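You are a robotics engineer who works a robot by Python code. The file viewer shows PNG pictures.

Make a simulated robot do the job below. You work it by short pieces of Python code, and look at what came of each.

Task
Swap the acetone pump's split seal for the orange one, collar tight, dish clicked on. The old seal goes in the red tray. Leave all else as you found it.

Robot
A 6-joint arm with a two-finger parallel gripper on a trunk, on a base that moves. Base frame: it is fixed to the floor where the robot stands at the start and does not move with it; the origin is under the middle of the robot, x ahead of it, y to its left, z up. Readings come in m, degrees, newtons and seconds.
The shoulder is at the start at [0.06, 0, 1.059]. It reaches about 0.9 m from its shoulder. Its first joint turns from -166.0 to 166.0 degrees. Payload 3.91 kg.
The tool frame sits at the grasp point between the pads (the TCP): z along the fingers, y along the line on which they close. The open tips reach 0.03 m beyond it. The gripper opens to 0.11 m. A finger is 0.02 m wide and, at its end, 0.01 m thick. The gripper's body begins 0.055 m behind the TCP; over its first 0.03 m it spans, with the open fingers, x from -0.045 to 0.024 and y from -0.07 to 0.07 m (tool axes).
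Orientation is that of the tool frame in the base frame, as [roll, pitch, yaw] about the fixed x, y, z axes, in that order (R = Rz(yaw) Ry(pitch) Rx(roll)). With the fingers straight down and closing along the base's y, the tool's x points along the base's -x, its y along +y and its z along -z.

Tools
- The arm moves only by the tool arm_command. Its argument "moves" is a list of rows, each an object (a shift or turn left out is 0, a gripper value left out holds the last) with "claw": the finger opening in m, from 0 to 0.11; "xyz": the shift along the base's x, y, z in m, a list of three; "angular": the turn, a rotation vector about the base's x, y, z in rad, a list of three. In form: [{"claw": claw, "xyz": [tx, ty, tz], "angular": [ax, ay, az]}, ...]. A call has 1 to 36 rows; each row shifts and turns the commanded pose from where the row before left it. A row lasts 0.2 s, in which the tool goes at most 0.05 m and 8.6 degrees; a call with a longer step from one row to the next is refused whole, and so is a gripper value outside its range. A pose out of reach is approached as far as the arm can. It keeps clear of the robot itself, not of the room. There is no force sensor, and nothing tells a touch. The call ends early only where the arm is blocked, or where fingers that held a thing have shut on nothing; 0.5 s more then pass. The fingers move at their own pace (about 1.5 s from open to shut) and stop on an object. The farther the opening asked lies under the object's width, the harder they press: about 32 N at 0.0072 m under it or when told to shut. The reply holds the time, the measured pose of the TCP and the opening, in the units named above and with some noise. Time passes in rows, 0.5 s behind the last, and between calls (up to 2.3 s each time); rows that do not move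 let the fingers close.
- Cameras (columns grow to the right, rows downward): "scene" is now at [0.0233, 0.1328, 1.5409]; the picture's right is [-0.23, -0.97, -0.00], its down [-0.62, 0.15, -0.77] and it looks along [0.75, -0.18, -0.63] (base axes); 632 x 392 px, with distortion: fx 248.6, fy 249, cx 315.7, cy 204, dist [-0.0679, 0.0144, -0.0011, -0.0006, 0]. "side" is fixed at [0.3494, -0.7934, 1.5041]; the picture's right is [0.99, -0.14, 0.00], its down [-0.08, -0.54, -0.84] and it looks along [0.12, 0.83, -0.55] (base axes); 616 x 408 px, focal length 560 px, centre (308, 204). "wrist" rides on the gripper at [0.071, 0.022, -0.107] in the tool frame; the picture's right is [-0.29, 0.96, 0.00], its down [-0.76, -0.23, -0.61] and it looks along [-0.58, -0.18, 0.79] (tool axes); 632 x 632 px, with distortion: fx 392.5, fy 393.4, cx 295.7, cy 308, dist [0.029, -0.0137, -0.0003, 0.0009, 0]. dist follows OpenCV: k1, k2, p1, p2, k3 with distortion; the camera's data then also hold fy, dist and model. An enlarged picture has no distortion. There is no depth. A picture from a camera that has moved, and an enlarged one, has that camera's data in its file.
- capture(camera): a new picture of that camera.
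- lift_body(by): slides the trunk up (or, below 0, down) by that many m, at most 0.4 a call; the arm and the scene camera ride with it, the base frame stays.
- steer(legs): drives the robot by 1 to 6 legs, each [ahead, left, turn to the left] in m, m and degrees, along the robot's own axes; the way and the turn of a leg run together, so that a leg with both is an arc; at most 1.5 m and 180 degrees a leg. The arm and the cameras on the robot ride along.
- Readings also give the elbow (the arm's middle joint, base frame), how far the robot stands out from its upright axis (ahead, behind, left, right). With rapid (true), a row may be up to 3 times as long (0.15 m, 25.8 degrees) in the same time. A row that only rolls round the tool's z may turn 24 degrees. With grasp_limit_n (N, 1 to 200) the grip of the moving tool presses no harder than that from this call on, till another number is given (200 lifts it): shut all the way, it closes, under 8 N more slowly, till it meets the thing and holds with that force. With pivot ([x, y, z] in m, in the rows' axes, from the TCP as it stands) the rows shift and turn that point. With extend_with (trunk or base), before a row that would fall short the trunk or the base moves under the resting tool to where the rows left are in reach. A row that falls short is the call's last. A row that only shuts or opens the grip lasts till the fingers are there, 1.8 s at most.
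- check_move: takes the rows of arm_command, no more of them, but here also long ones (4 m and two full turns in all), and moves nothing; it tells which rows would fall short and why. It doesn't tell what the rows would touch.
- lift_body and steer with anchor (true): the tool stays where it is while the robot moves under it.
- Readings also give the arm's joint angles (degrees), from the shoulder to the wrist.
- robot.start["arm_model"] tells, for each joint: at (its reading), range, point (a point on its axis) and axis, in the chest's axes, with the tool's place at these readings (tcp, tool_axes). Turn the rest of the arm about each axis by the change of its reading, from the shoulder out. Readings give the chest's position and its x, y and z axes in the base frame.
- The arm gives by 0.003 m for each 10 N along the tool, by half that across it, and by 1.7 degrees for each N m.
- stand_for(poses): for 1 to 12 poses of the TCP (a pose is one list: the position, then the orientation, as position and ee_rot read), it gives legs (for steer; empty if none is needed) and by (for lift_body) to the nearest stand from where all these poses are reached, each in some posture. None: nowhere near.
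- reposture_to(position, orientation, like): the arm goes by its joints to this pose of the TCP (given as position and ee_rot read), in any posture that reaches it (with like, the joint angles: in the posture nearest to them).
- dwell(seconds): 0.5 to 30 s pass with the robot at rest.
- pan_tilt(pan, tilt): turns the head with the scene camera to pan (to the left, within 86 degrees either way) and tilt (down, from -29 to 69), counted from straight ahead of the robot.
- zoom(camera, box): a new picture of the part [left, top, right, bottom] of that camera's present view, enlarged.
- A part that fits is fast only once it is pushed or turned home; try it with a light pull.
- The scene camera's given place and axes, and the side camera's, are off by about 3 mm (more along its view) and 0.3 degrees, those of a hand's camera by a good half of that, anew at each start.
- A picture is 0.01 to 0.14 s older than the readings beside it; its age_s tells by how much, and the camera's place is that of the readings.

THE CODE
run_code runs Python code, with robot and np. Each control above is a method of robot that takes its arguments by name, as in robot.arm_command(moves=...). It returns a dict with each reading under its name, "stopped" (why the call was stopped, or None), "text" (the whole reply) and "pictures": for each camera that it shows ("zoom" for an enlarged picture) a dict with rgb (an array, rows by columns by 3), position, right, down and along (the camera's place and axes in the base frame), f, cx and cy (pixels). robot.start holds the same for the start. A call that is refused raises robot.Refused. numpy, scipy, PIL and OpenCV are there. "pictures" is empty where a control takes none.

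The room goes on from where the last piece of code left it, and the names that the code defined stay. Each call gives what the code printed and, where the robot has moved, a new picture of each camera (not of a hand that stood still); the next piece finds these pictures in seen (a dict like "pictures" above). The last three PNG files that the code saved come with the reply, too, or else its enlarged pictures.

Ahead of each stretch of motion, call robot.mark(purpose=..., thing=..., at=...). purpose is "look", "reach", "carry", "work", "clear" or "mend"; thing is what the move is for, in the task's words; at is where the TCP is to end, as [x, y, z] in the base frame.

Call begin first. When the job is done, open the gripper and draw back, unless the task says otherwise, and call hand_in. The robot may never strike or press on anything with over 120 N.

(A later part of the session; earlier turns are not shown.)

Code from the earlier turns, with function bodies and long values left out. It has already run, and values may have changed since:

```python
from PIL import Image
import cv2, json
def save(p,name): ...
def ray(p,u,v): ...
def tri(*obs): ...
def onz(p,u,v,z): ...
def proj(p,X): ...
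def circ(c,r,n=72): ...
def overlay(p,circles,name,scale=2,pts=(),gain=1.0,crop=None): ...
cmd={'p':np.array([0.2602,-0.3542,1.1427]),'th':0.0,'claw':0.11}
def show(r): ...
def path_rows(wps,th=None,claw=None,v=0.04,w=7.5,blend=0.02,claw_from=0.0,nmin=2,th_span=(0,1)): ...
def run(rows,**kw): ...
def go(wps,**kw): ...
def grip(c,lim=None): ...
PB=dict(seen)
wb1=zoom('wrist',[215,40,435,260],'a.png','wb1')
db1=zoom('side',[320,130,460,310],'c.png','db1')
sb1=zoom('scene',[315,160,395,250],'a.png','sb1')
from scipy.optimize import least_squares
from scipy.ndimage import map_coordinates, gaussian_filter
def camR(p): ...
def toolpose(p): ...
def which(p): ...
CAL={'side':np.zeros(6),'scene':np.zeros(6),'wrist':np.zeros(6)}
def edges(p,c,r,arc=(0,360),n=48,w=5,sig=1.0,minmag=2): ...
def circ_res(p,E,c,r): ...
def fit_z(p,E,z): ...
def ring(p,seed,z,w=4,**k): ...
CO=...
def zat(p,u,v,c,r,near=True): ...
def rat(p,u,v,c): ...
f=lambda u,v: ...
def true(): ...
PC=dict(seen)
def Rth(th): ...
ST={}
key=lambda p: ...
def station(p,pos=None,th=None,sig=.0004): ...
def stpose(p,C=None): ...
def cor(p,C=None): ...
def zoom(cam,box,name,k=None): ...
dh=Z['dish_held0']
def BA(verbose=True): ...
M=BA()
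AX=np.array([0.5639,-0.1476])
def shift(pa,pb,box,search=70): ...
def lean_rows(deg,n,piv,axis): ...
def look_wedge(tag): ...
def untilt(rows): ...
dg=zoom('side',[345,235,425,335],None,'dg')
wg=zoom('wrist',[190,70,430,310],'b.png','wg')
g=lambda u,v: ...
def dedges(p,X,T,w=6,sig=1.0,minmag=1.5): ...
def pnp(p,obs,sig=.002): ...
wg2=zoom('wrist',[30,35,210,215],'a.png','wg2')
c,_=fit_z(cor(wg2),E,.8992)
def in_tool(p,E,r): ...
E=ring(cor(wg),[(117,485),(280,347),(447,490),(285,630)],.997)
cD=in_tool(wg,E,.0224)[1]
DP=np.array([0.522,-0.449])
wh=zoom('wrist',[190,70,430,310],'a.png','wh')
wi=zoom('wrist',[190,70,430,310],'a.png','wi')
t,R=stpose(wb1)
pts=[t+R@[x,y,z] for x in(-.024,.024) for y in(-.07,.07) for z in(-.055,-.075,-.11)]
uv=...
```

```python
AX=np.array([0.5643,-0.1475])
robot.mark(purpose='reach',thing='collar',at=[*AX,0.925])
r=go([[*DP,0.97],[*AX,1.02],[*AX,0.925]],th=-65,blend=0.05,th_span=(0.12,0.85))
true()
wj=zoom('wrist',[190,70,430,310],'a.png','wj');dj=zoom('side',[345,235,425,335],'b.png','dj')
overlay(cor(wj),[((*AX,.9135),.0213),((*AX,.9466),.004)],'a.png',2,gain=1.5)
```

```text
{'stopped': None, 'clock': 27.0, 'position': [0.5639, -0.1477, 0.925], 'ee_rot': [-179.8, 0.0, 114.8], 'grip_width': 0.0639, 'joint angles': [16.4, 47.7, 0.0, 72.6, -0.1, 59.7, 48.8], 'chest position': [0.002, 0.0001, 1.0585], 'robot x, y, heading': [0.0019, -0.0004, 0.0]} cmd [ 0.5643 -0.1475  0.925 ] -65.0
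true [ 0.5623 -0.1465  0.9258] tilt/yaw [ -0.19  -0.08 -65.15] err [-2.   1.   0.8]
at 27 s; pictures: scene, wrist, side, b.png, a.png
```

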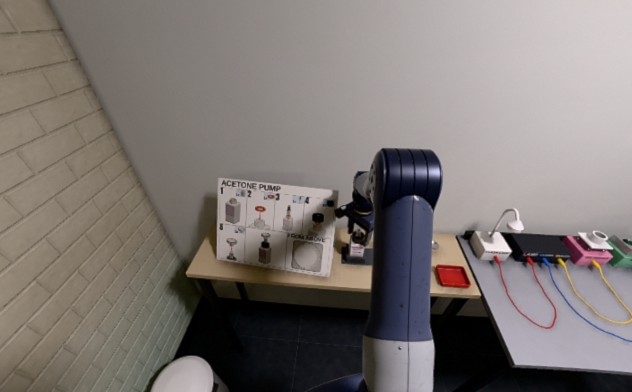

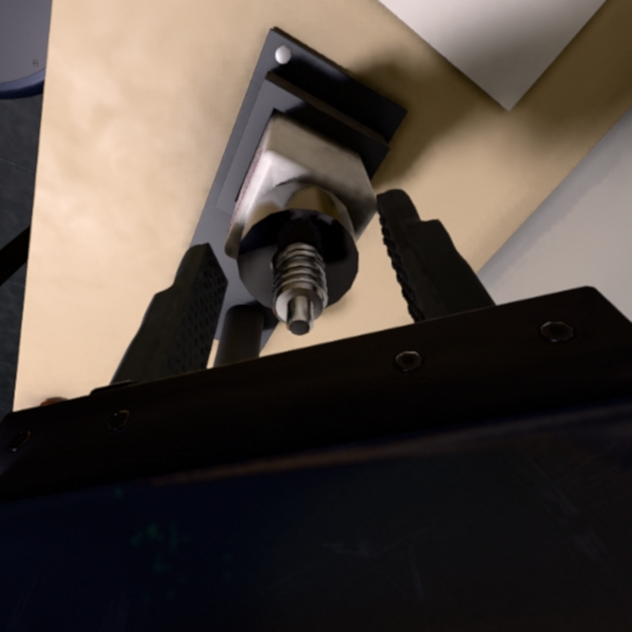

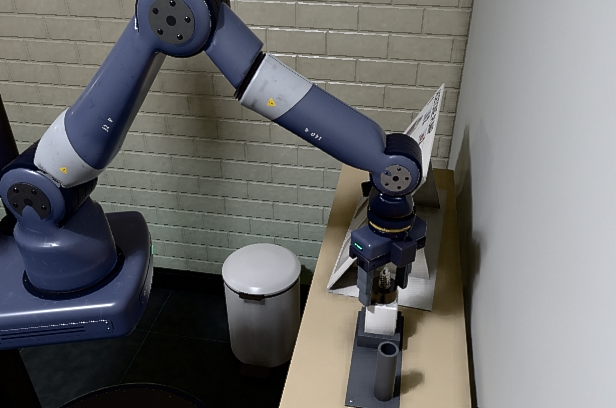

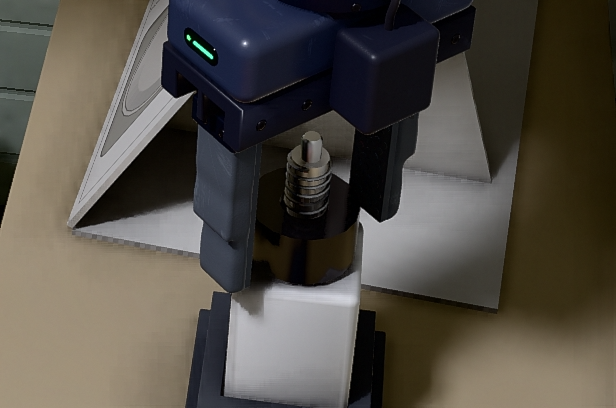

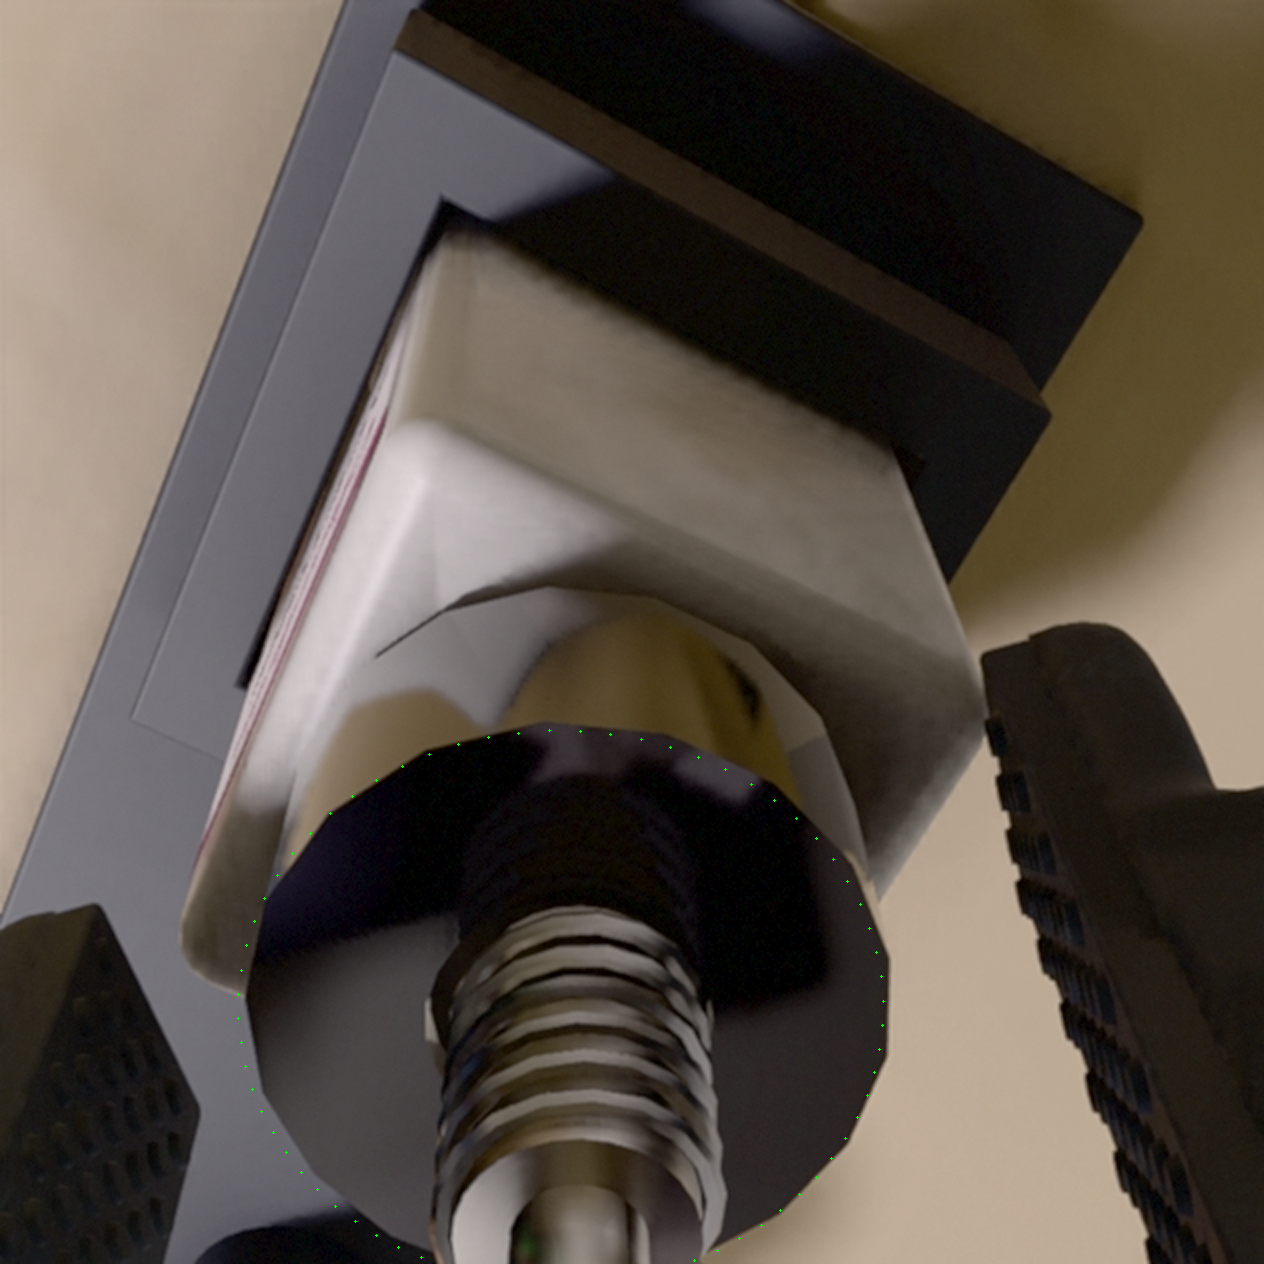

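```python
r=grip(0.0)
wk0=zoom('wrist',[190,110,410,330],None,'wk0')
robot.mark(purpose='work',thing='collar',at=[*AX,0.927])
sv=(cmd['p'].copy(),cmd['th'])
try:
    r=go([cmd['p']+[0,0,0.001]],th=55,w=15)
except robot.Refused as e:
    print(e);cmd['p'],cmd['th']=sv
    r=go([cmd['p']+[0,0,0.001]],th=55,w=8.4)
dk=zoom('side',[345,235,425,335],None,'dk');overlay(dk,[],'a.png',2,gain=1.6,crop=(150,0,450,400));wk=zoom('wrist',[190,110,410,330],None,'wk');overlay(wk,[],'b.png',1,gain=1.6);overlay(wk0,[],'c.png',1,gain=1.6)
print('bottle',shift(dg,dk,(228,285,362,320),20))
```

```text
{'stopped': None, 'clock': 28.1, 'position': [0.5633, -0.1471, 0.9251], 'ee_rot': [-179.8, 0.3, 115.0], 'grip_width': 0.0412, 'joint angles': [16.3, 47.7, 0.0, 72.6, -0.3, 59.7, 49.0], 'chest position': [0.0019, 0.0001, 1.0585], 'robot x, y, heading': [0.0019, -0.0004, 0.0]} cmd [ 0.5643 -0.1475  0.925 ] -65.0
{'stopped': None, 'clock': 30.8, 'position': [0.5639, -0.1465, 0.9277], 'ee_rot': [-179.9, 0.1, -124.7], 'grip_width': 0.0412, 'joint angles': [16.3, 47.5, 0.0, 72.8, 0.0, 59.5, -71.5], 'chest position': [0.0019, 0.0002, 1.0585], 'robot x, y, heading': [0.0019, -0.0004, 0.0]} cmd [ 0.5643 -0.1475  0.926 ] 55.0
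bottle (-0.87, 0.14, 0.97)
at 31 s; pictures: scene, wrist, side, a.png, b.png, c.png
```

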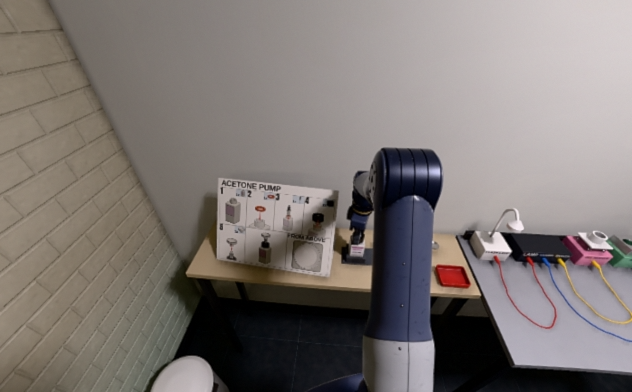

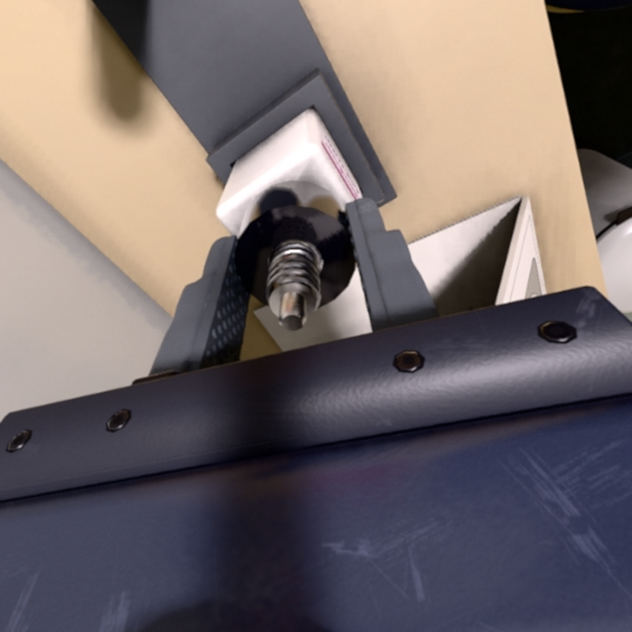

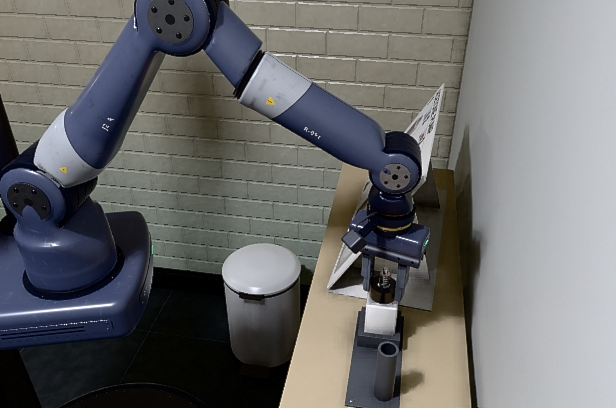

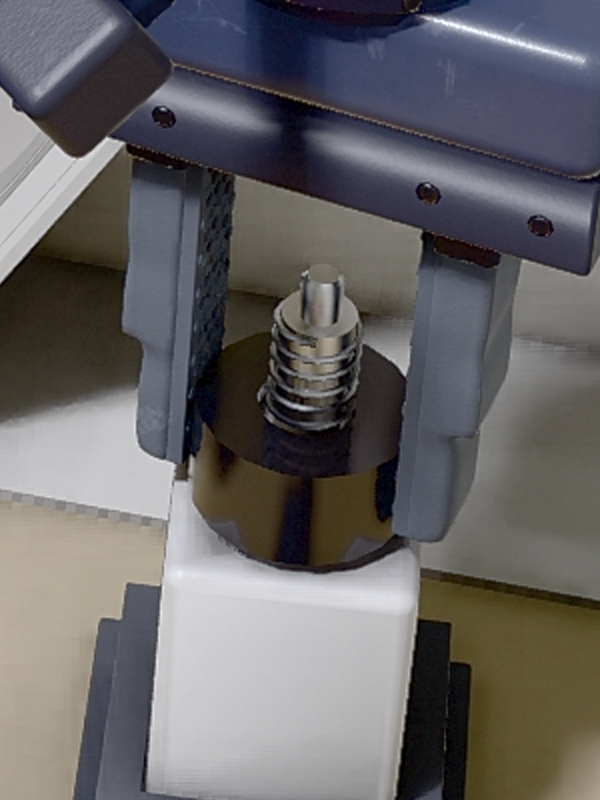

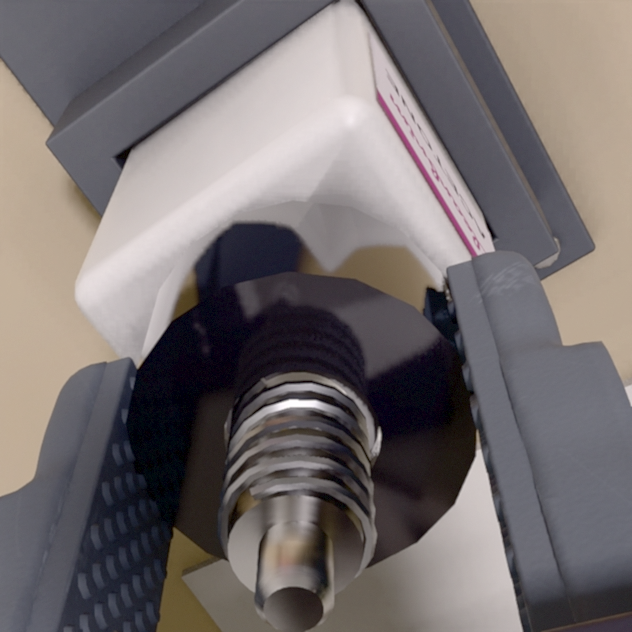

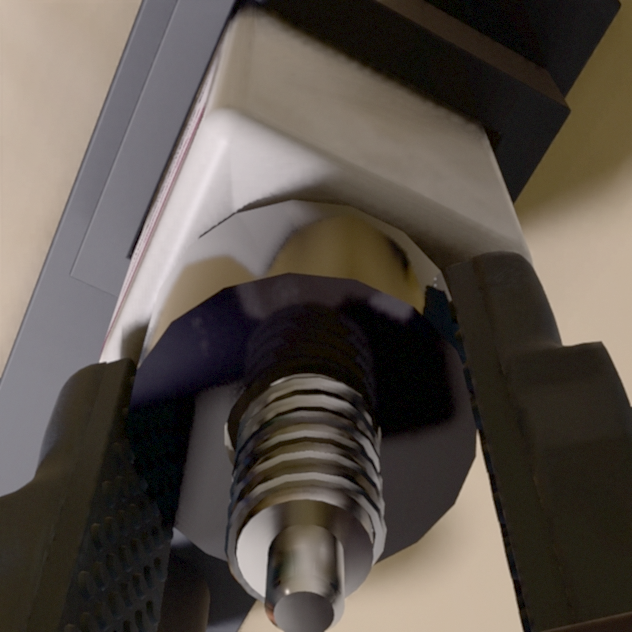

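```python
r=go([cmd['p']+[0,0,0.002]],th=148,w=18)
dl=zoom('side',[345,235,425,335],None,'dl');overlay(dl,[],'a.png',2,gain=1.6,crop=(150,0,450,400));wl=zoom('wrist',[190,110,410,330],None,'wl');overlay(wl,[],'b.png',1,gain=1.6)
print('bottle',shift(dg,dl,(228,295,300,330),20))
```

```text
{'stopped': None, 'clock': 32.7, 'position': [0.5636, -0.1466, 0.9265], 'ee_rot': [-180.0, 0.0, -32.2], 'grip_width': 0.0412, 'joint angles': [16.4, 47.5, 0.0, 72.6, 0.1, 59.9, -164.4], 'chest position': [0.0019, 0.0002, 1.0585], 'robot x, y, heading': [0.0019, -0.0004, 0.0]} cmd [ 0.5643 -0.1475  0.928 ] 148.0
bottle (-0.14, 13.96, 0.97)
at 33 s; pictures: scene, wrist, side, a.png, b.png
```

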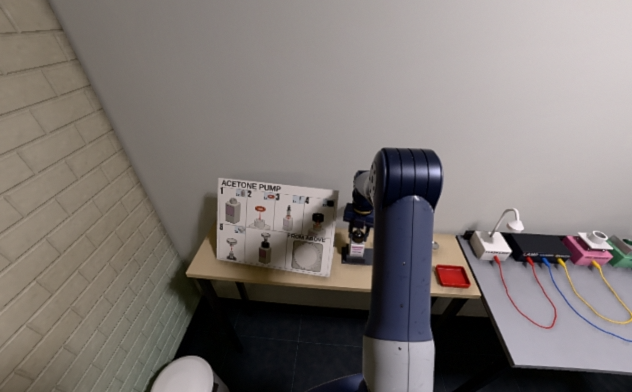

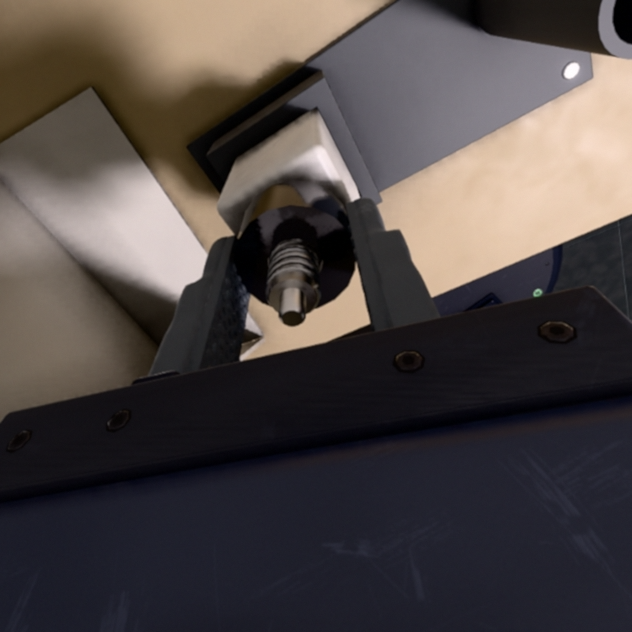

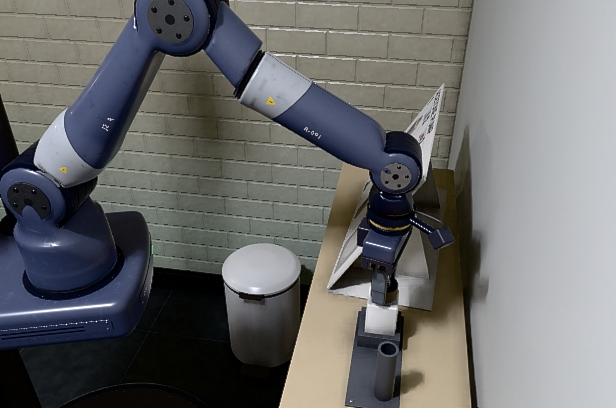

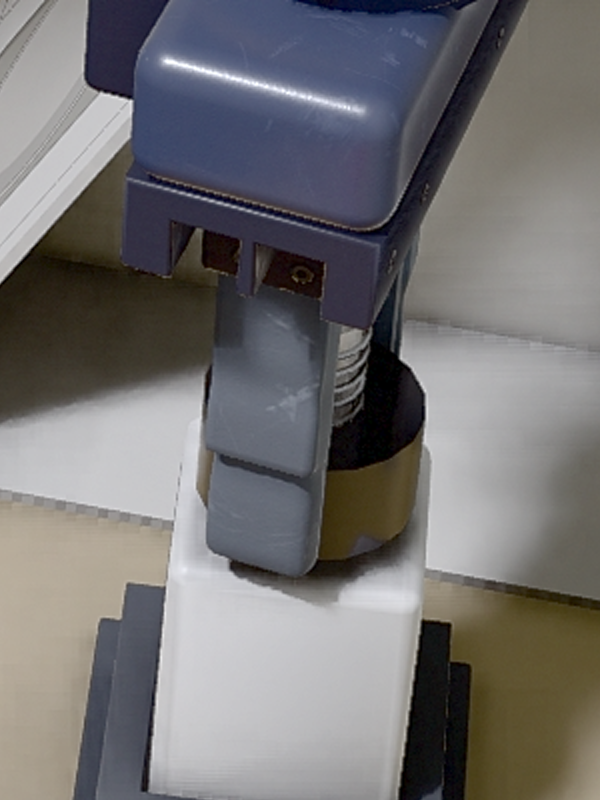

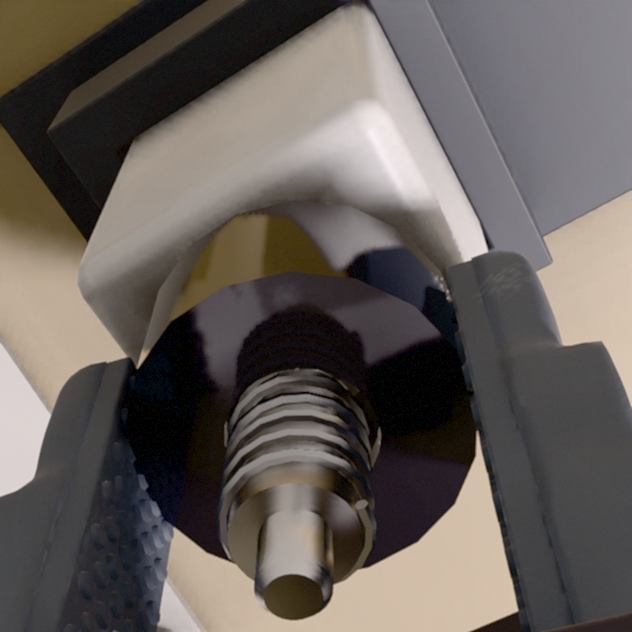

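```python
r=go([cmd['p']+[0,0,0.003]])
dm=zoom('side',[345,235,425,335],None,'dm');overlay(dm,[],'a.png',2,gain=1.6,crop=(150,0,450,400));wm=zoom('wrist',[190,110,410,330],None,'wm');overlay(wm,[],'b.png',1,gain=1.6)
print('bottle',shift(dl,dm,(325,285,362,315),20),'collar',shift(dl,dm,(318,215,362,270),20),'pin',shift(wl,wm,(250,560,340,620),30))
```

```text
{'stopped': None, 'clock': 33.3, 'position': [0.5638, -0.1484, 0.9293], 'ee_rot': [-180.0, 0.1, -32.2], 'grip_width': 0.0412, 'joint angles': [16.4, 47.3, 0.0, 72.4, 0.2, 60.3, -164.4], 'chest position': [0.0019, 0.0001, 1.0585], 'robot x, y, heading': [0.0019, -0.0004, 0.0]} cmd [ 0.5643 -0.1475  0.931 ] 148.0
bottle (1.28, -3.56, 0.97) collar (1.68, -4.35, 0.98) pin (-0.5, -1.01, 1.0)
at 33 s; pictures: scene, wrist, side, a.png, b.png
```

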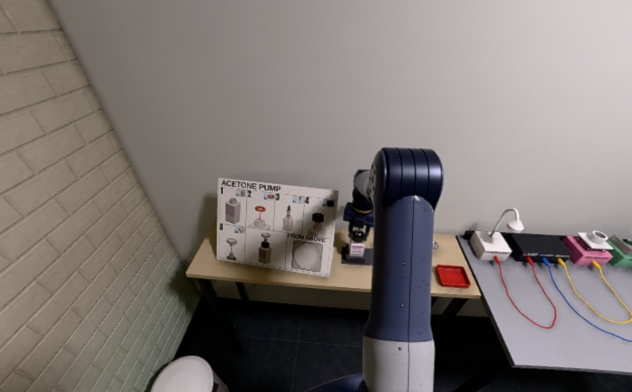

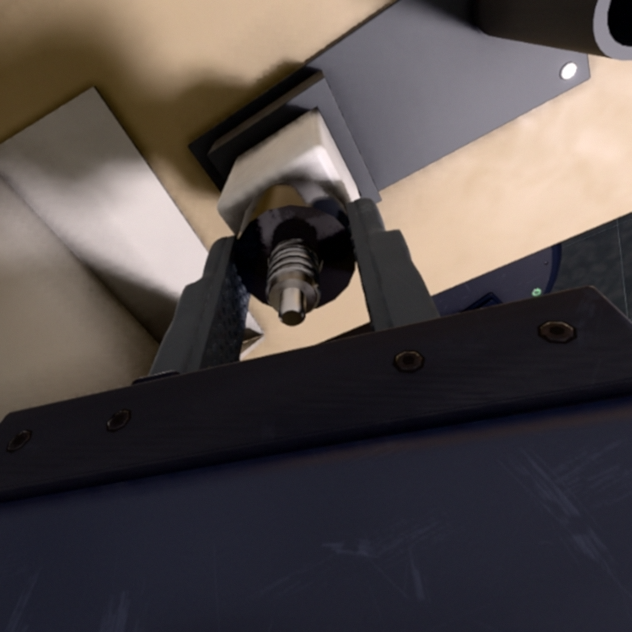

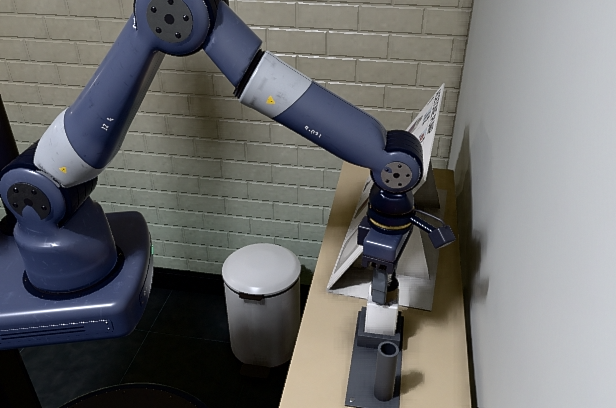

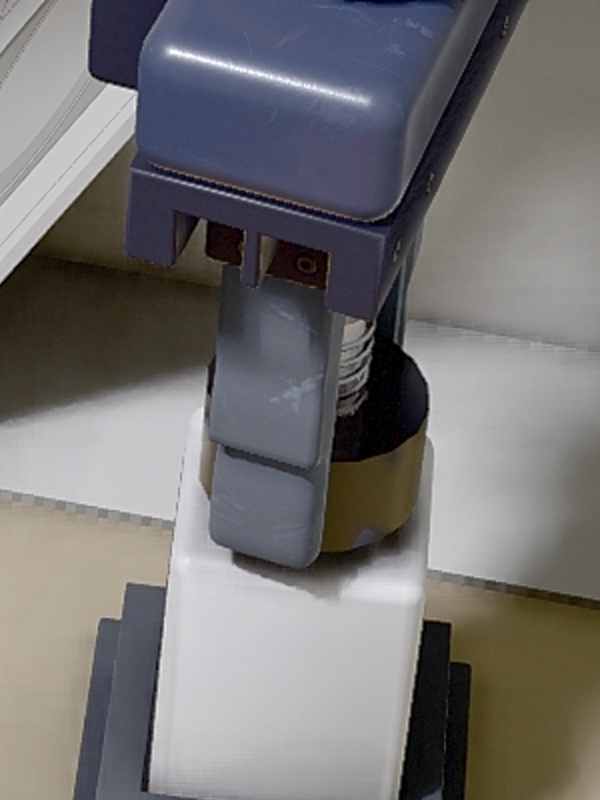

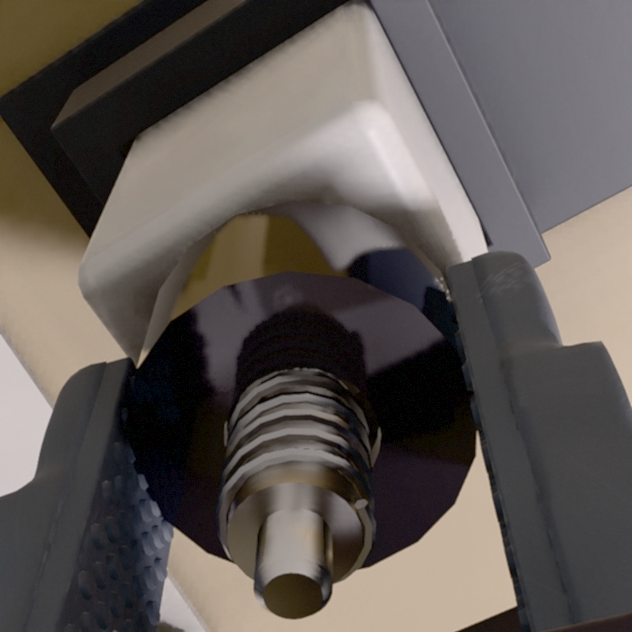

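```python
rows=path_rows([[*AX,0.9278]])+[{'claw':0.054}]+path_rows([cmd['p']],th=-65,w=22)+[{'claw':0.0}]
r=run(rows)
wn0=zoom('wrist',[190,110,410,330],None,'wn0')
r=go([cmd['p']+[0,0,0.0045]],th=100,w=18)
dn=zoom('side',[345,235,425,335],None,'dn');overlay(dn,[],'a.png',2,gain=1.6,crop=(150,0,450,400));wn=zoom('wrist',[190,110,410,330],None,'wn');overlay(wn,[],'b.png',1,gain=1.6);overlay(wn0,[],'c.png',1,gain=1.6)
print('bottle',shift(dk,dn,(325,285,362,315),20))
```

```text
{'stopped': None, 'clock': 37.9, 'position': [0.5634, -0.1483, 0.9267], 'ee_rot': [-179.7, 0.2, 114.8], 'grip_width': 0.0415, 'joint angles': [16.2, 47.5, 0.0, 72.5, -0.4, 60.0, 49.2], 'chest position': [0.0019, 0.0001, 1.0585], 'robot x, y, heading': [0.0019, -0.0004, 0.0]} cmd [ 0.5643 -0.1475  0.9278] -65.0
{'stopped': None, 'clock': 40.7, 'position': [0.5633, -0.1478, 0.9316], 'ee_rot': [-179.9, 0.1, -80.0], 'grip_width': 0.0415, 'joint angles': [16.5, 47.0, 0.0, 72.6, 0.3, 60.1, -116.6], 'chest position': [0.0021, 0.0002, 1.0585], 'robot x, y, heading': [0.0019, -0.0004, 0.0]} cmd [ 0.5643 -0.1475  0.9323] 100.0
bottle (0.24, -5.61, 0.95)
at 41 s; pictures: scene, wrist, side, a.png, b.png, c.png
```

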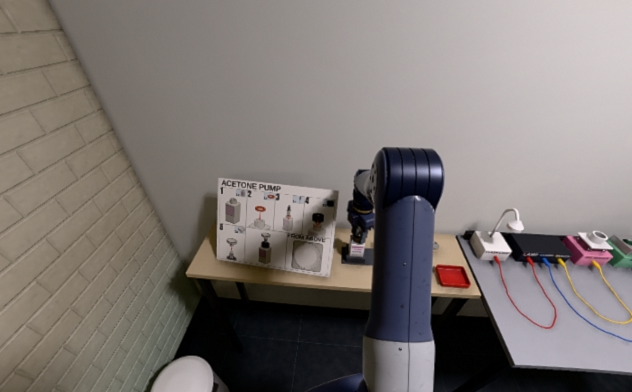

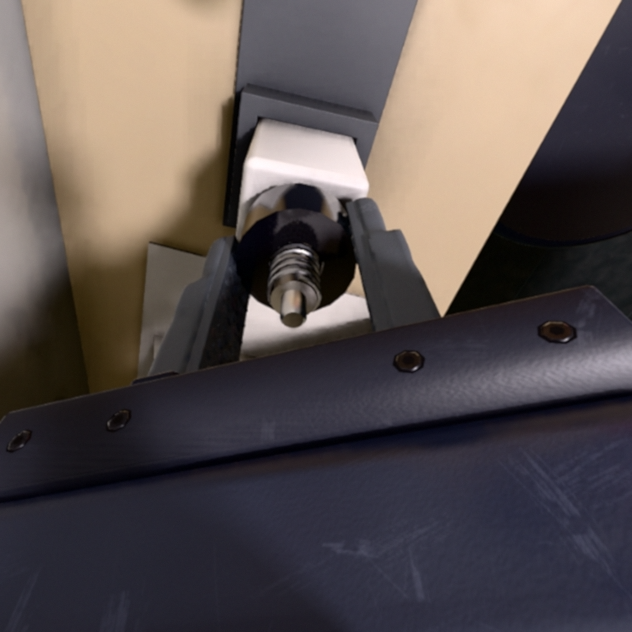

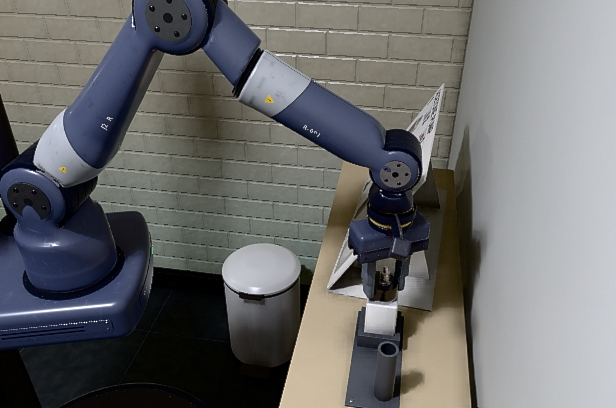

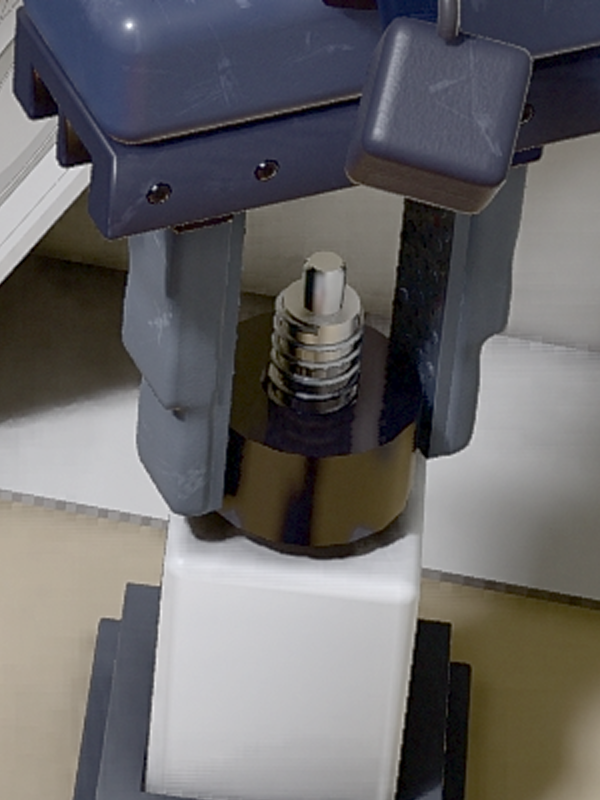

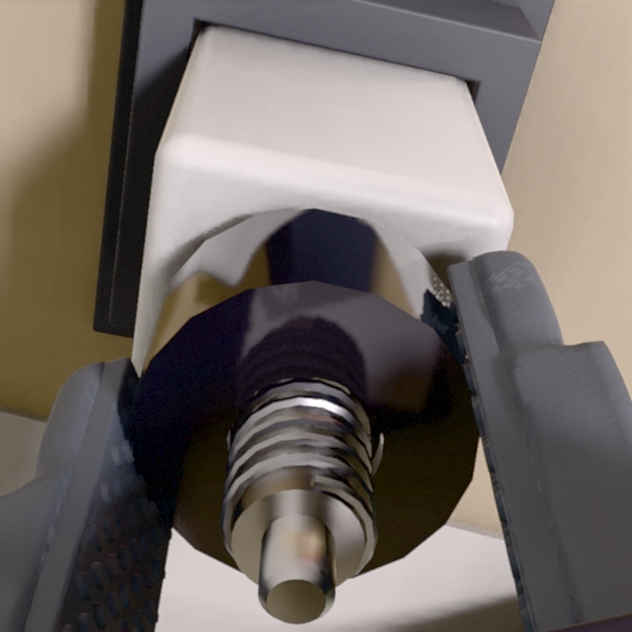

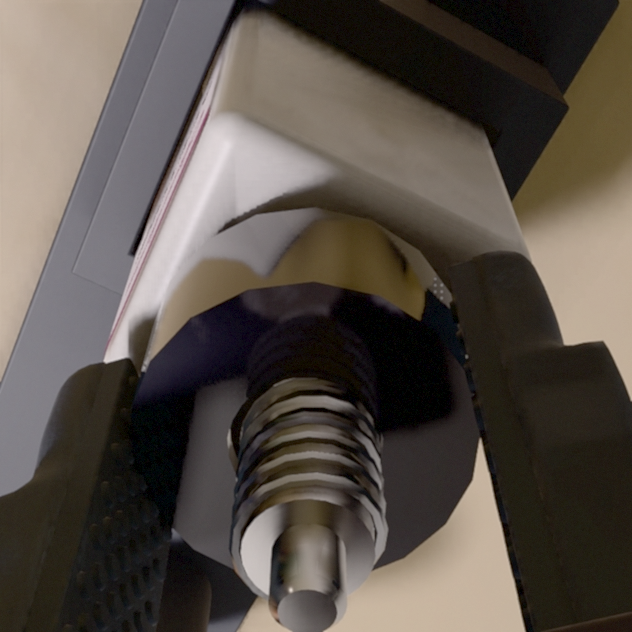

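```python
r=go([cmd['p']+[0,0,-0.0005]],th=150,w=18)
do=zoom('side',[345,235,425,335],None,'do');overlay(do,[],'a.png',2,gain=1.6,crop=(150,0,450,400));wo=zoom('wrist',[190,110,410,330],None,'wo');overlay(wo,[],'b.png',1,gain=1.6)
print('bottle',shift(dl,do,(325,285,362,315),20),'collar',shift(dl,do,(318,215,362,270),20),'pin',shift(wl,wo,(250,560,340,620),30))
```

```text
{'stopped': None, 'clock': 41.8, 'position': [0.5634, -0.1476, 0.9319], 'ee_rot': [-179.5, 0.2, -30.1], 'grip_width': 0.0415, 'joint angles': [16.5, 47.1, 0.0, 72.4, 0.5, 60.5, -166.6], 'chest position': [0.002, 0.0002, 1.0585], 'robot x, y, heading': [0.0019, -0.0004, 0.0]} cmd [ 0.5643 -0.1475  0.9318] 150.0
bottle (-0.69, -3.55, 0.94) collar (-2.2, -8.41, 0.92) pin (4.74, -1.68, 0.98)
at 42 s; pictures: scene, wrist, side, a.png, b.png
```

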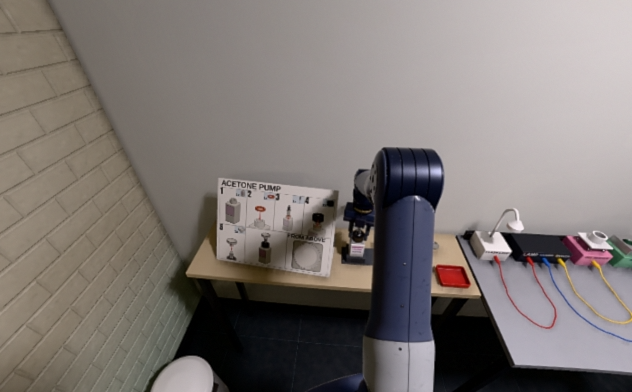

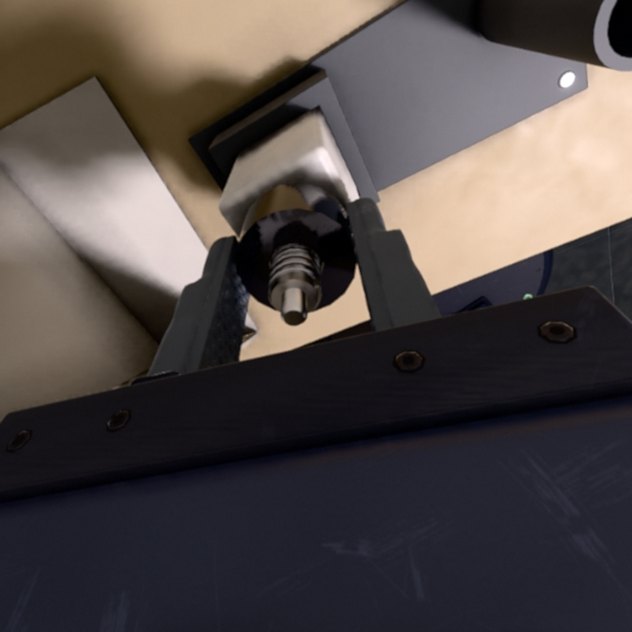

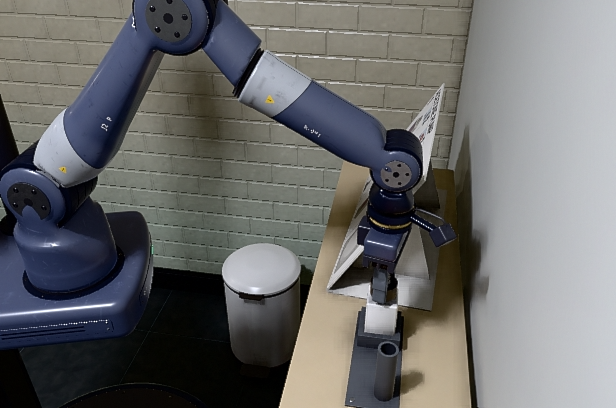

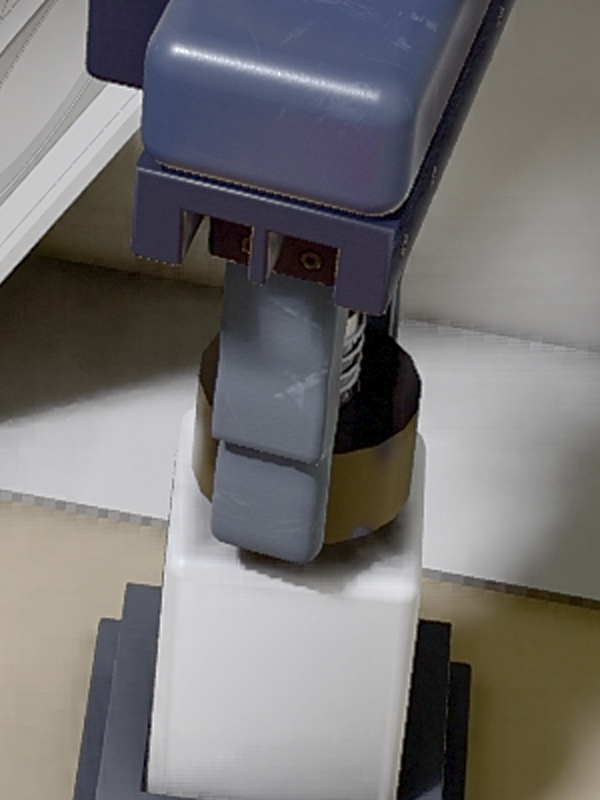

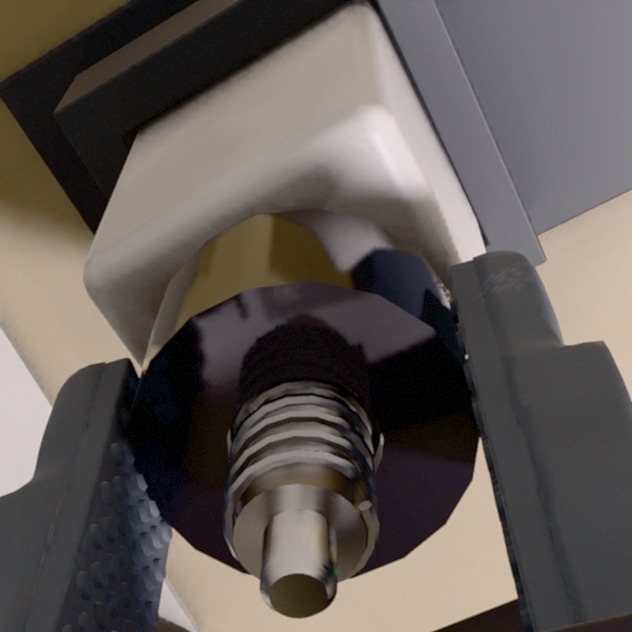

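```python
rows=path_rows([[*AX,0.9298]])+[{'claw':0.054}]+path_rows([cmd['p']],th=-65,w=22)+[{'claw':0.0}]
r=run(rows)
wp0=zoom('wrist',[190,110,410,330],None,'wp0')
r=go([cmd['p']+[0,0,0.0035]],th=57,w=18)
dp=zoom('side',[345,235,425,335],None,'dp');overlay(dp,[],'a.png',2,gain=1.6,crop=(150,0,450,400));wp=zoom('wrist',[190,110,410,330],None,'wp');overlay(wp,[],'b.png',1,gain=1.6);overlay(wp0,[],'c.png',1,gain=1.6)
print('bottle',shift(dk,dp,(325,285,362,315),20),'pin',shift(dk,dp,(295,128,328,170),20),'collar',shift(dk,dp,(250,225,345,285),25))
```

```text
{'stopped': None, 'clock': 46.5, 'position': [0.5628, -0.1465, 0.9309], 'ee_rot': [-179.8, 0.1, 114.8], 'grip_width': 0.0416, 'joint angles': [16.3, 47.2, 0.0, 72.6, -0.2, 60.2, 49.1], 'chest position': [0.0019, -0.0, 1.0585], 'robot x, y, heading': [0.0019, -0.0004, 0.0]} cmd [ 0.5643 -0.1475  0.9298] -65.0
{'stopped': None, 'clock': 48.9, 'position': [0.5631, -0.1466, 0.9339], 'ee_rot': [179.9, 0.1, -123.1], 'grip_width': 0.0416, 'joint angles': [16.4, 47.0, 0.0, 72.2, 0.0, 60.9, -73.2], 'chest position': [0.002, 0.0001, 1.0585], 'robot x, y, heading': [0.0019, -0.0004, 0.0]} cmd [ 0.5643 -0.1475  0.9333] 57.0
bottle (2.09, -5.31, 0.97) pin (2.22, -5.85, 0.88) collar (4.99, -8.04, 0.94)
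at 49 s; pictures: scene, wrist, side, a.png, b.png, c.png
```

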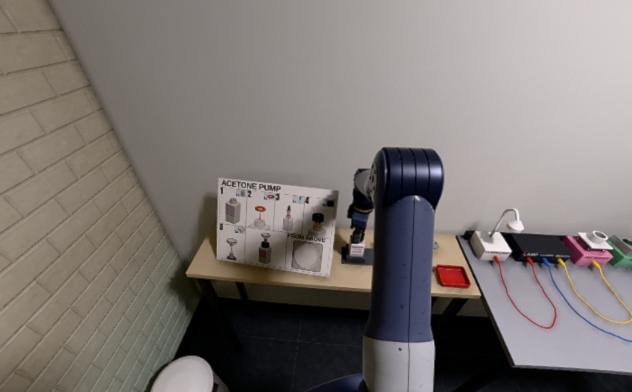

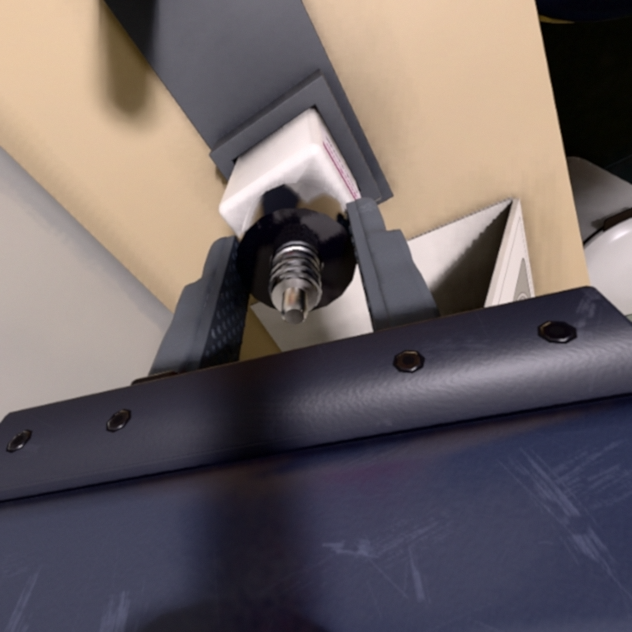

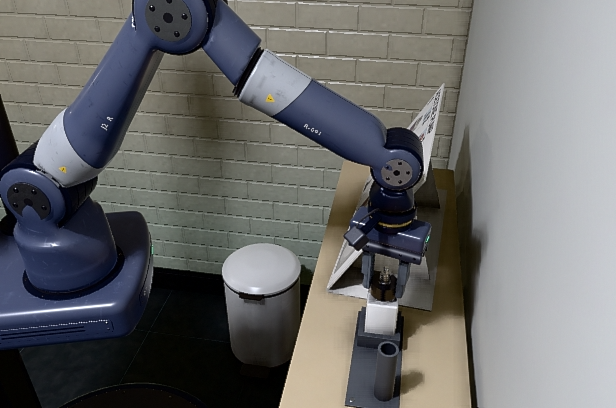

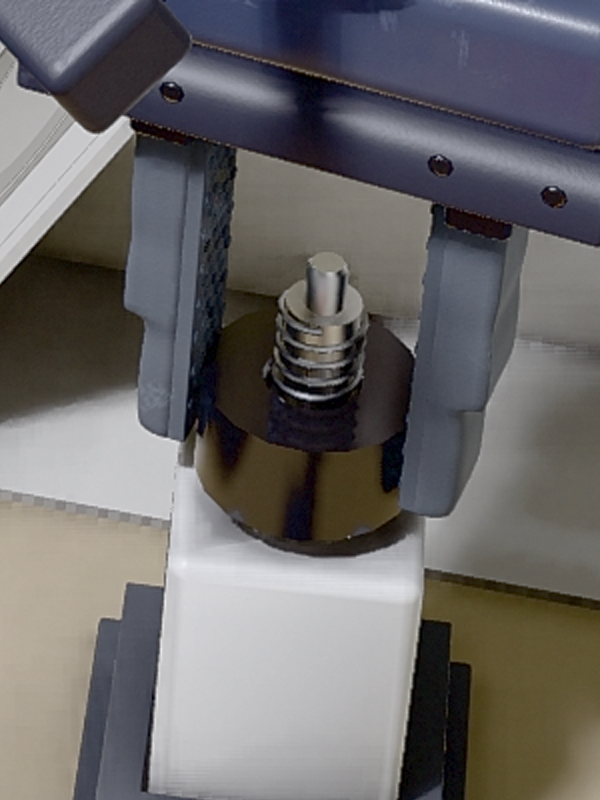

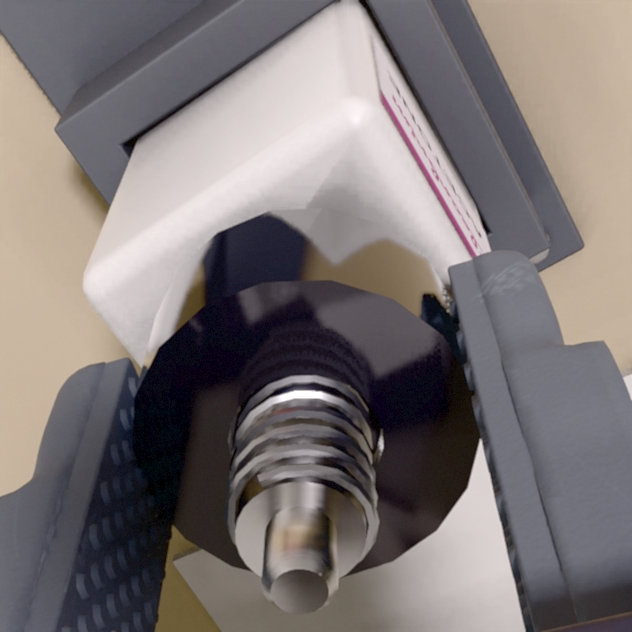

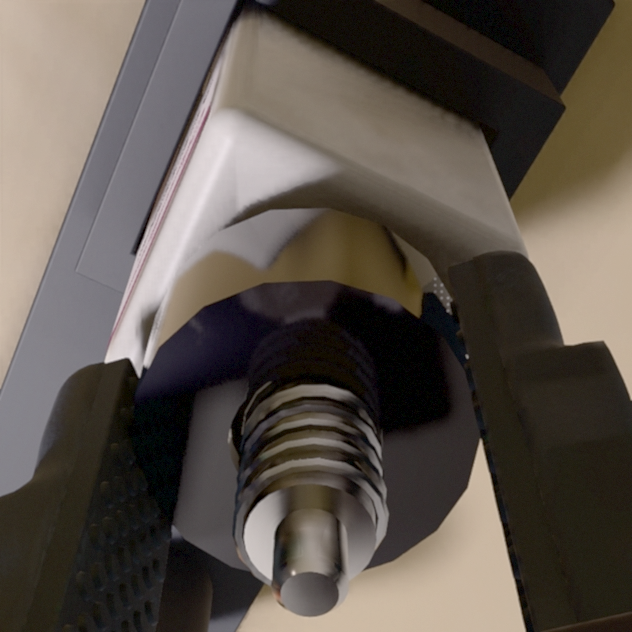

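```python
r=go([cmd['p']+[0,0,0.0003]],th=150,w=18)
dq=zoom('side',[345,235,425,335],None,'dq');overlay(dq,[],'a.png',2,gain=1.6,crop=(150,0,450,400));wq=zoom('wrist',[190,110,410,330],None,'wq');overlay(wq,[],'b.png',1,gain=1.6)
print('bottle',shift(dl,dq,(325,285,362,315),20),'collar',shift(dl,dq,(318,215,362,270),20),'pin',shift(wl,wq,(250,560,340,620),40))
```

```text
{'stopped': None, 'clock': 51.1, 'position': [0.5643, -0.1461, 0.9337], 'ee_rot': [179.9, 0.0, -29.9], 'grip_width': 0.0416, 'joint angles': [16.3, 47.0, 0.0, 72.3, 0.0, 60.7, -166.3], 'chest position': [0.0021, 0.0001, 1.0585], 'robot x, y, heading': [0.0019, -0.0004, 0.0]} cmd [ 0.5643 -0.1475  0.9336] 150.0
bottle (-0.68, -2.14, 0.93) collar (-1.67, -9.89, 0.9) pin (5.28, -17.47, 0.91)
at 51 s; pictures: scene, wrist, side, a.png, b.png
```

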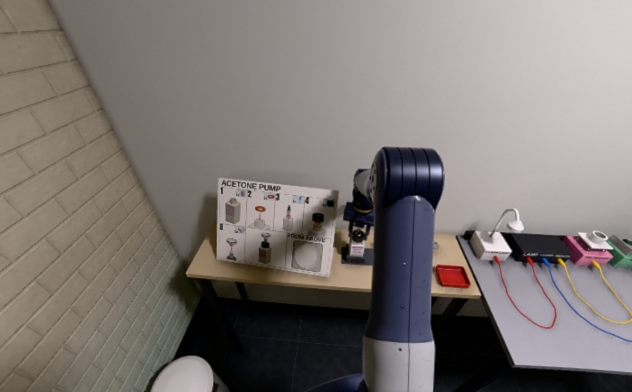

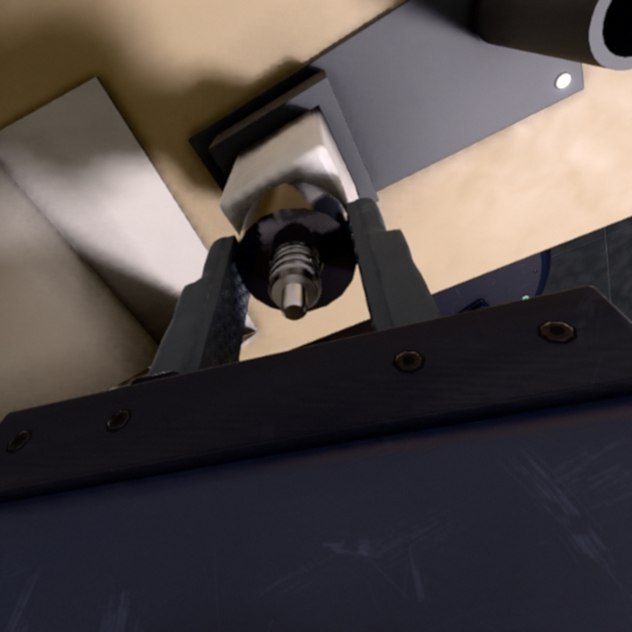

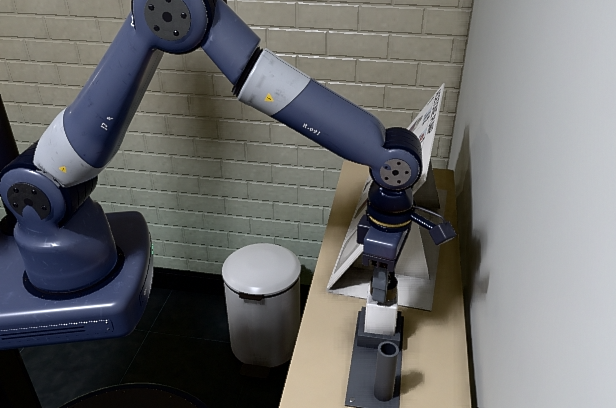

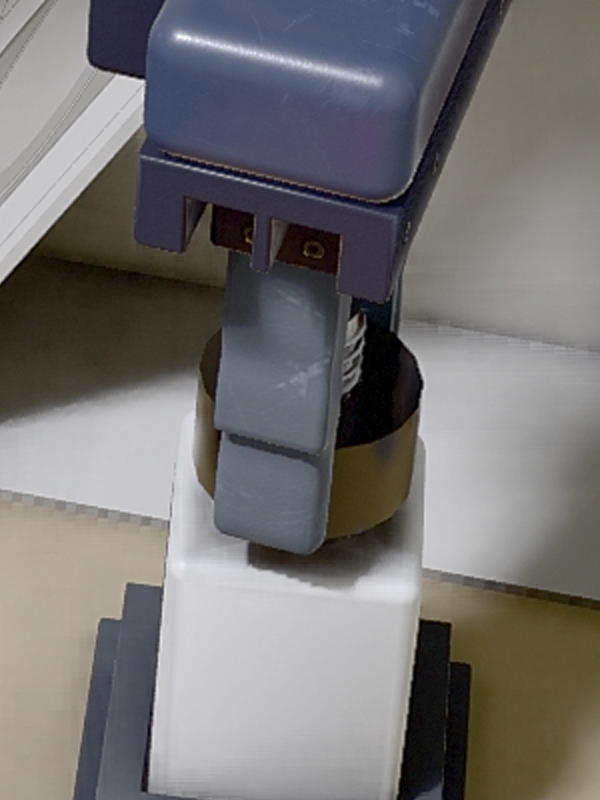

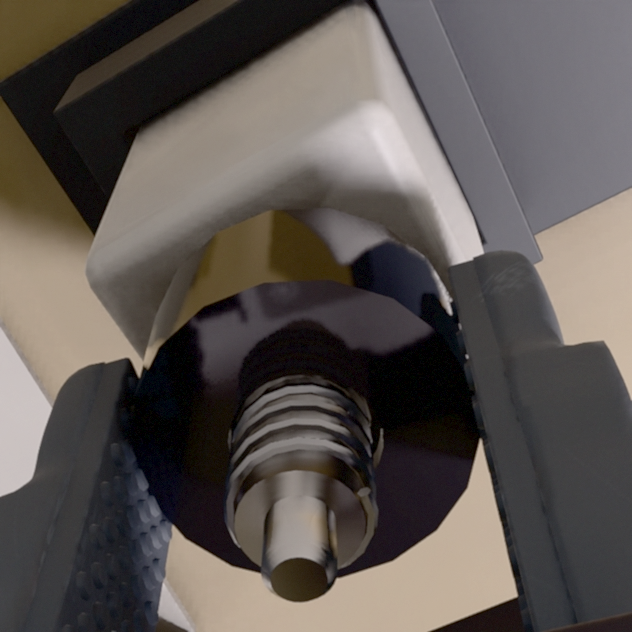

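```python
def strip(ps,box,name,sc=4,gain=1.0):
    ims=[cv2.resize(p['rgb'][box[1]:box[3],box[0]:box[2]],None,fx=sc,fy=sc,interpolation=cv2.INTER_CUBIC) for p in ps]
    Image.fromarray((255*(np.hstack(ims)/255.)**(1/gain)).astype(np.uint8)).save(name)
strip([dg,dk,dl,dm,do,dp,dq],(225,195,265,305),'a.png',5)
strip([dg,dk,dl,dm,do,dp,dq],(335,205,375,315),'b.png',5)
print(shift(do,dq,(228,270,262,300),10),shift(dl,dq,(228,270,262,300),10),shift(dg,dq,(228,270,262,300),10))
```

```text
(0.66, -0.21, 0.92) (-0.84, -2.94, 0.89) (0.72, -3.49, 0.92)
at 51 s; pictures: a.png, b.png
```

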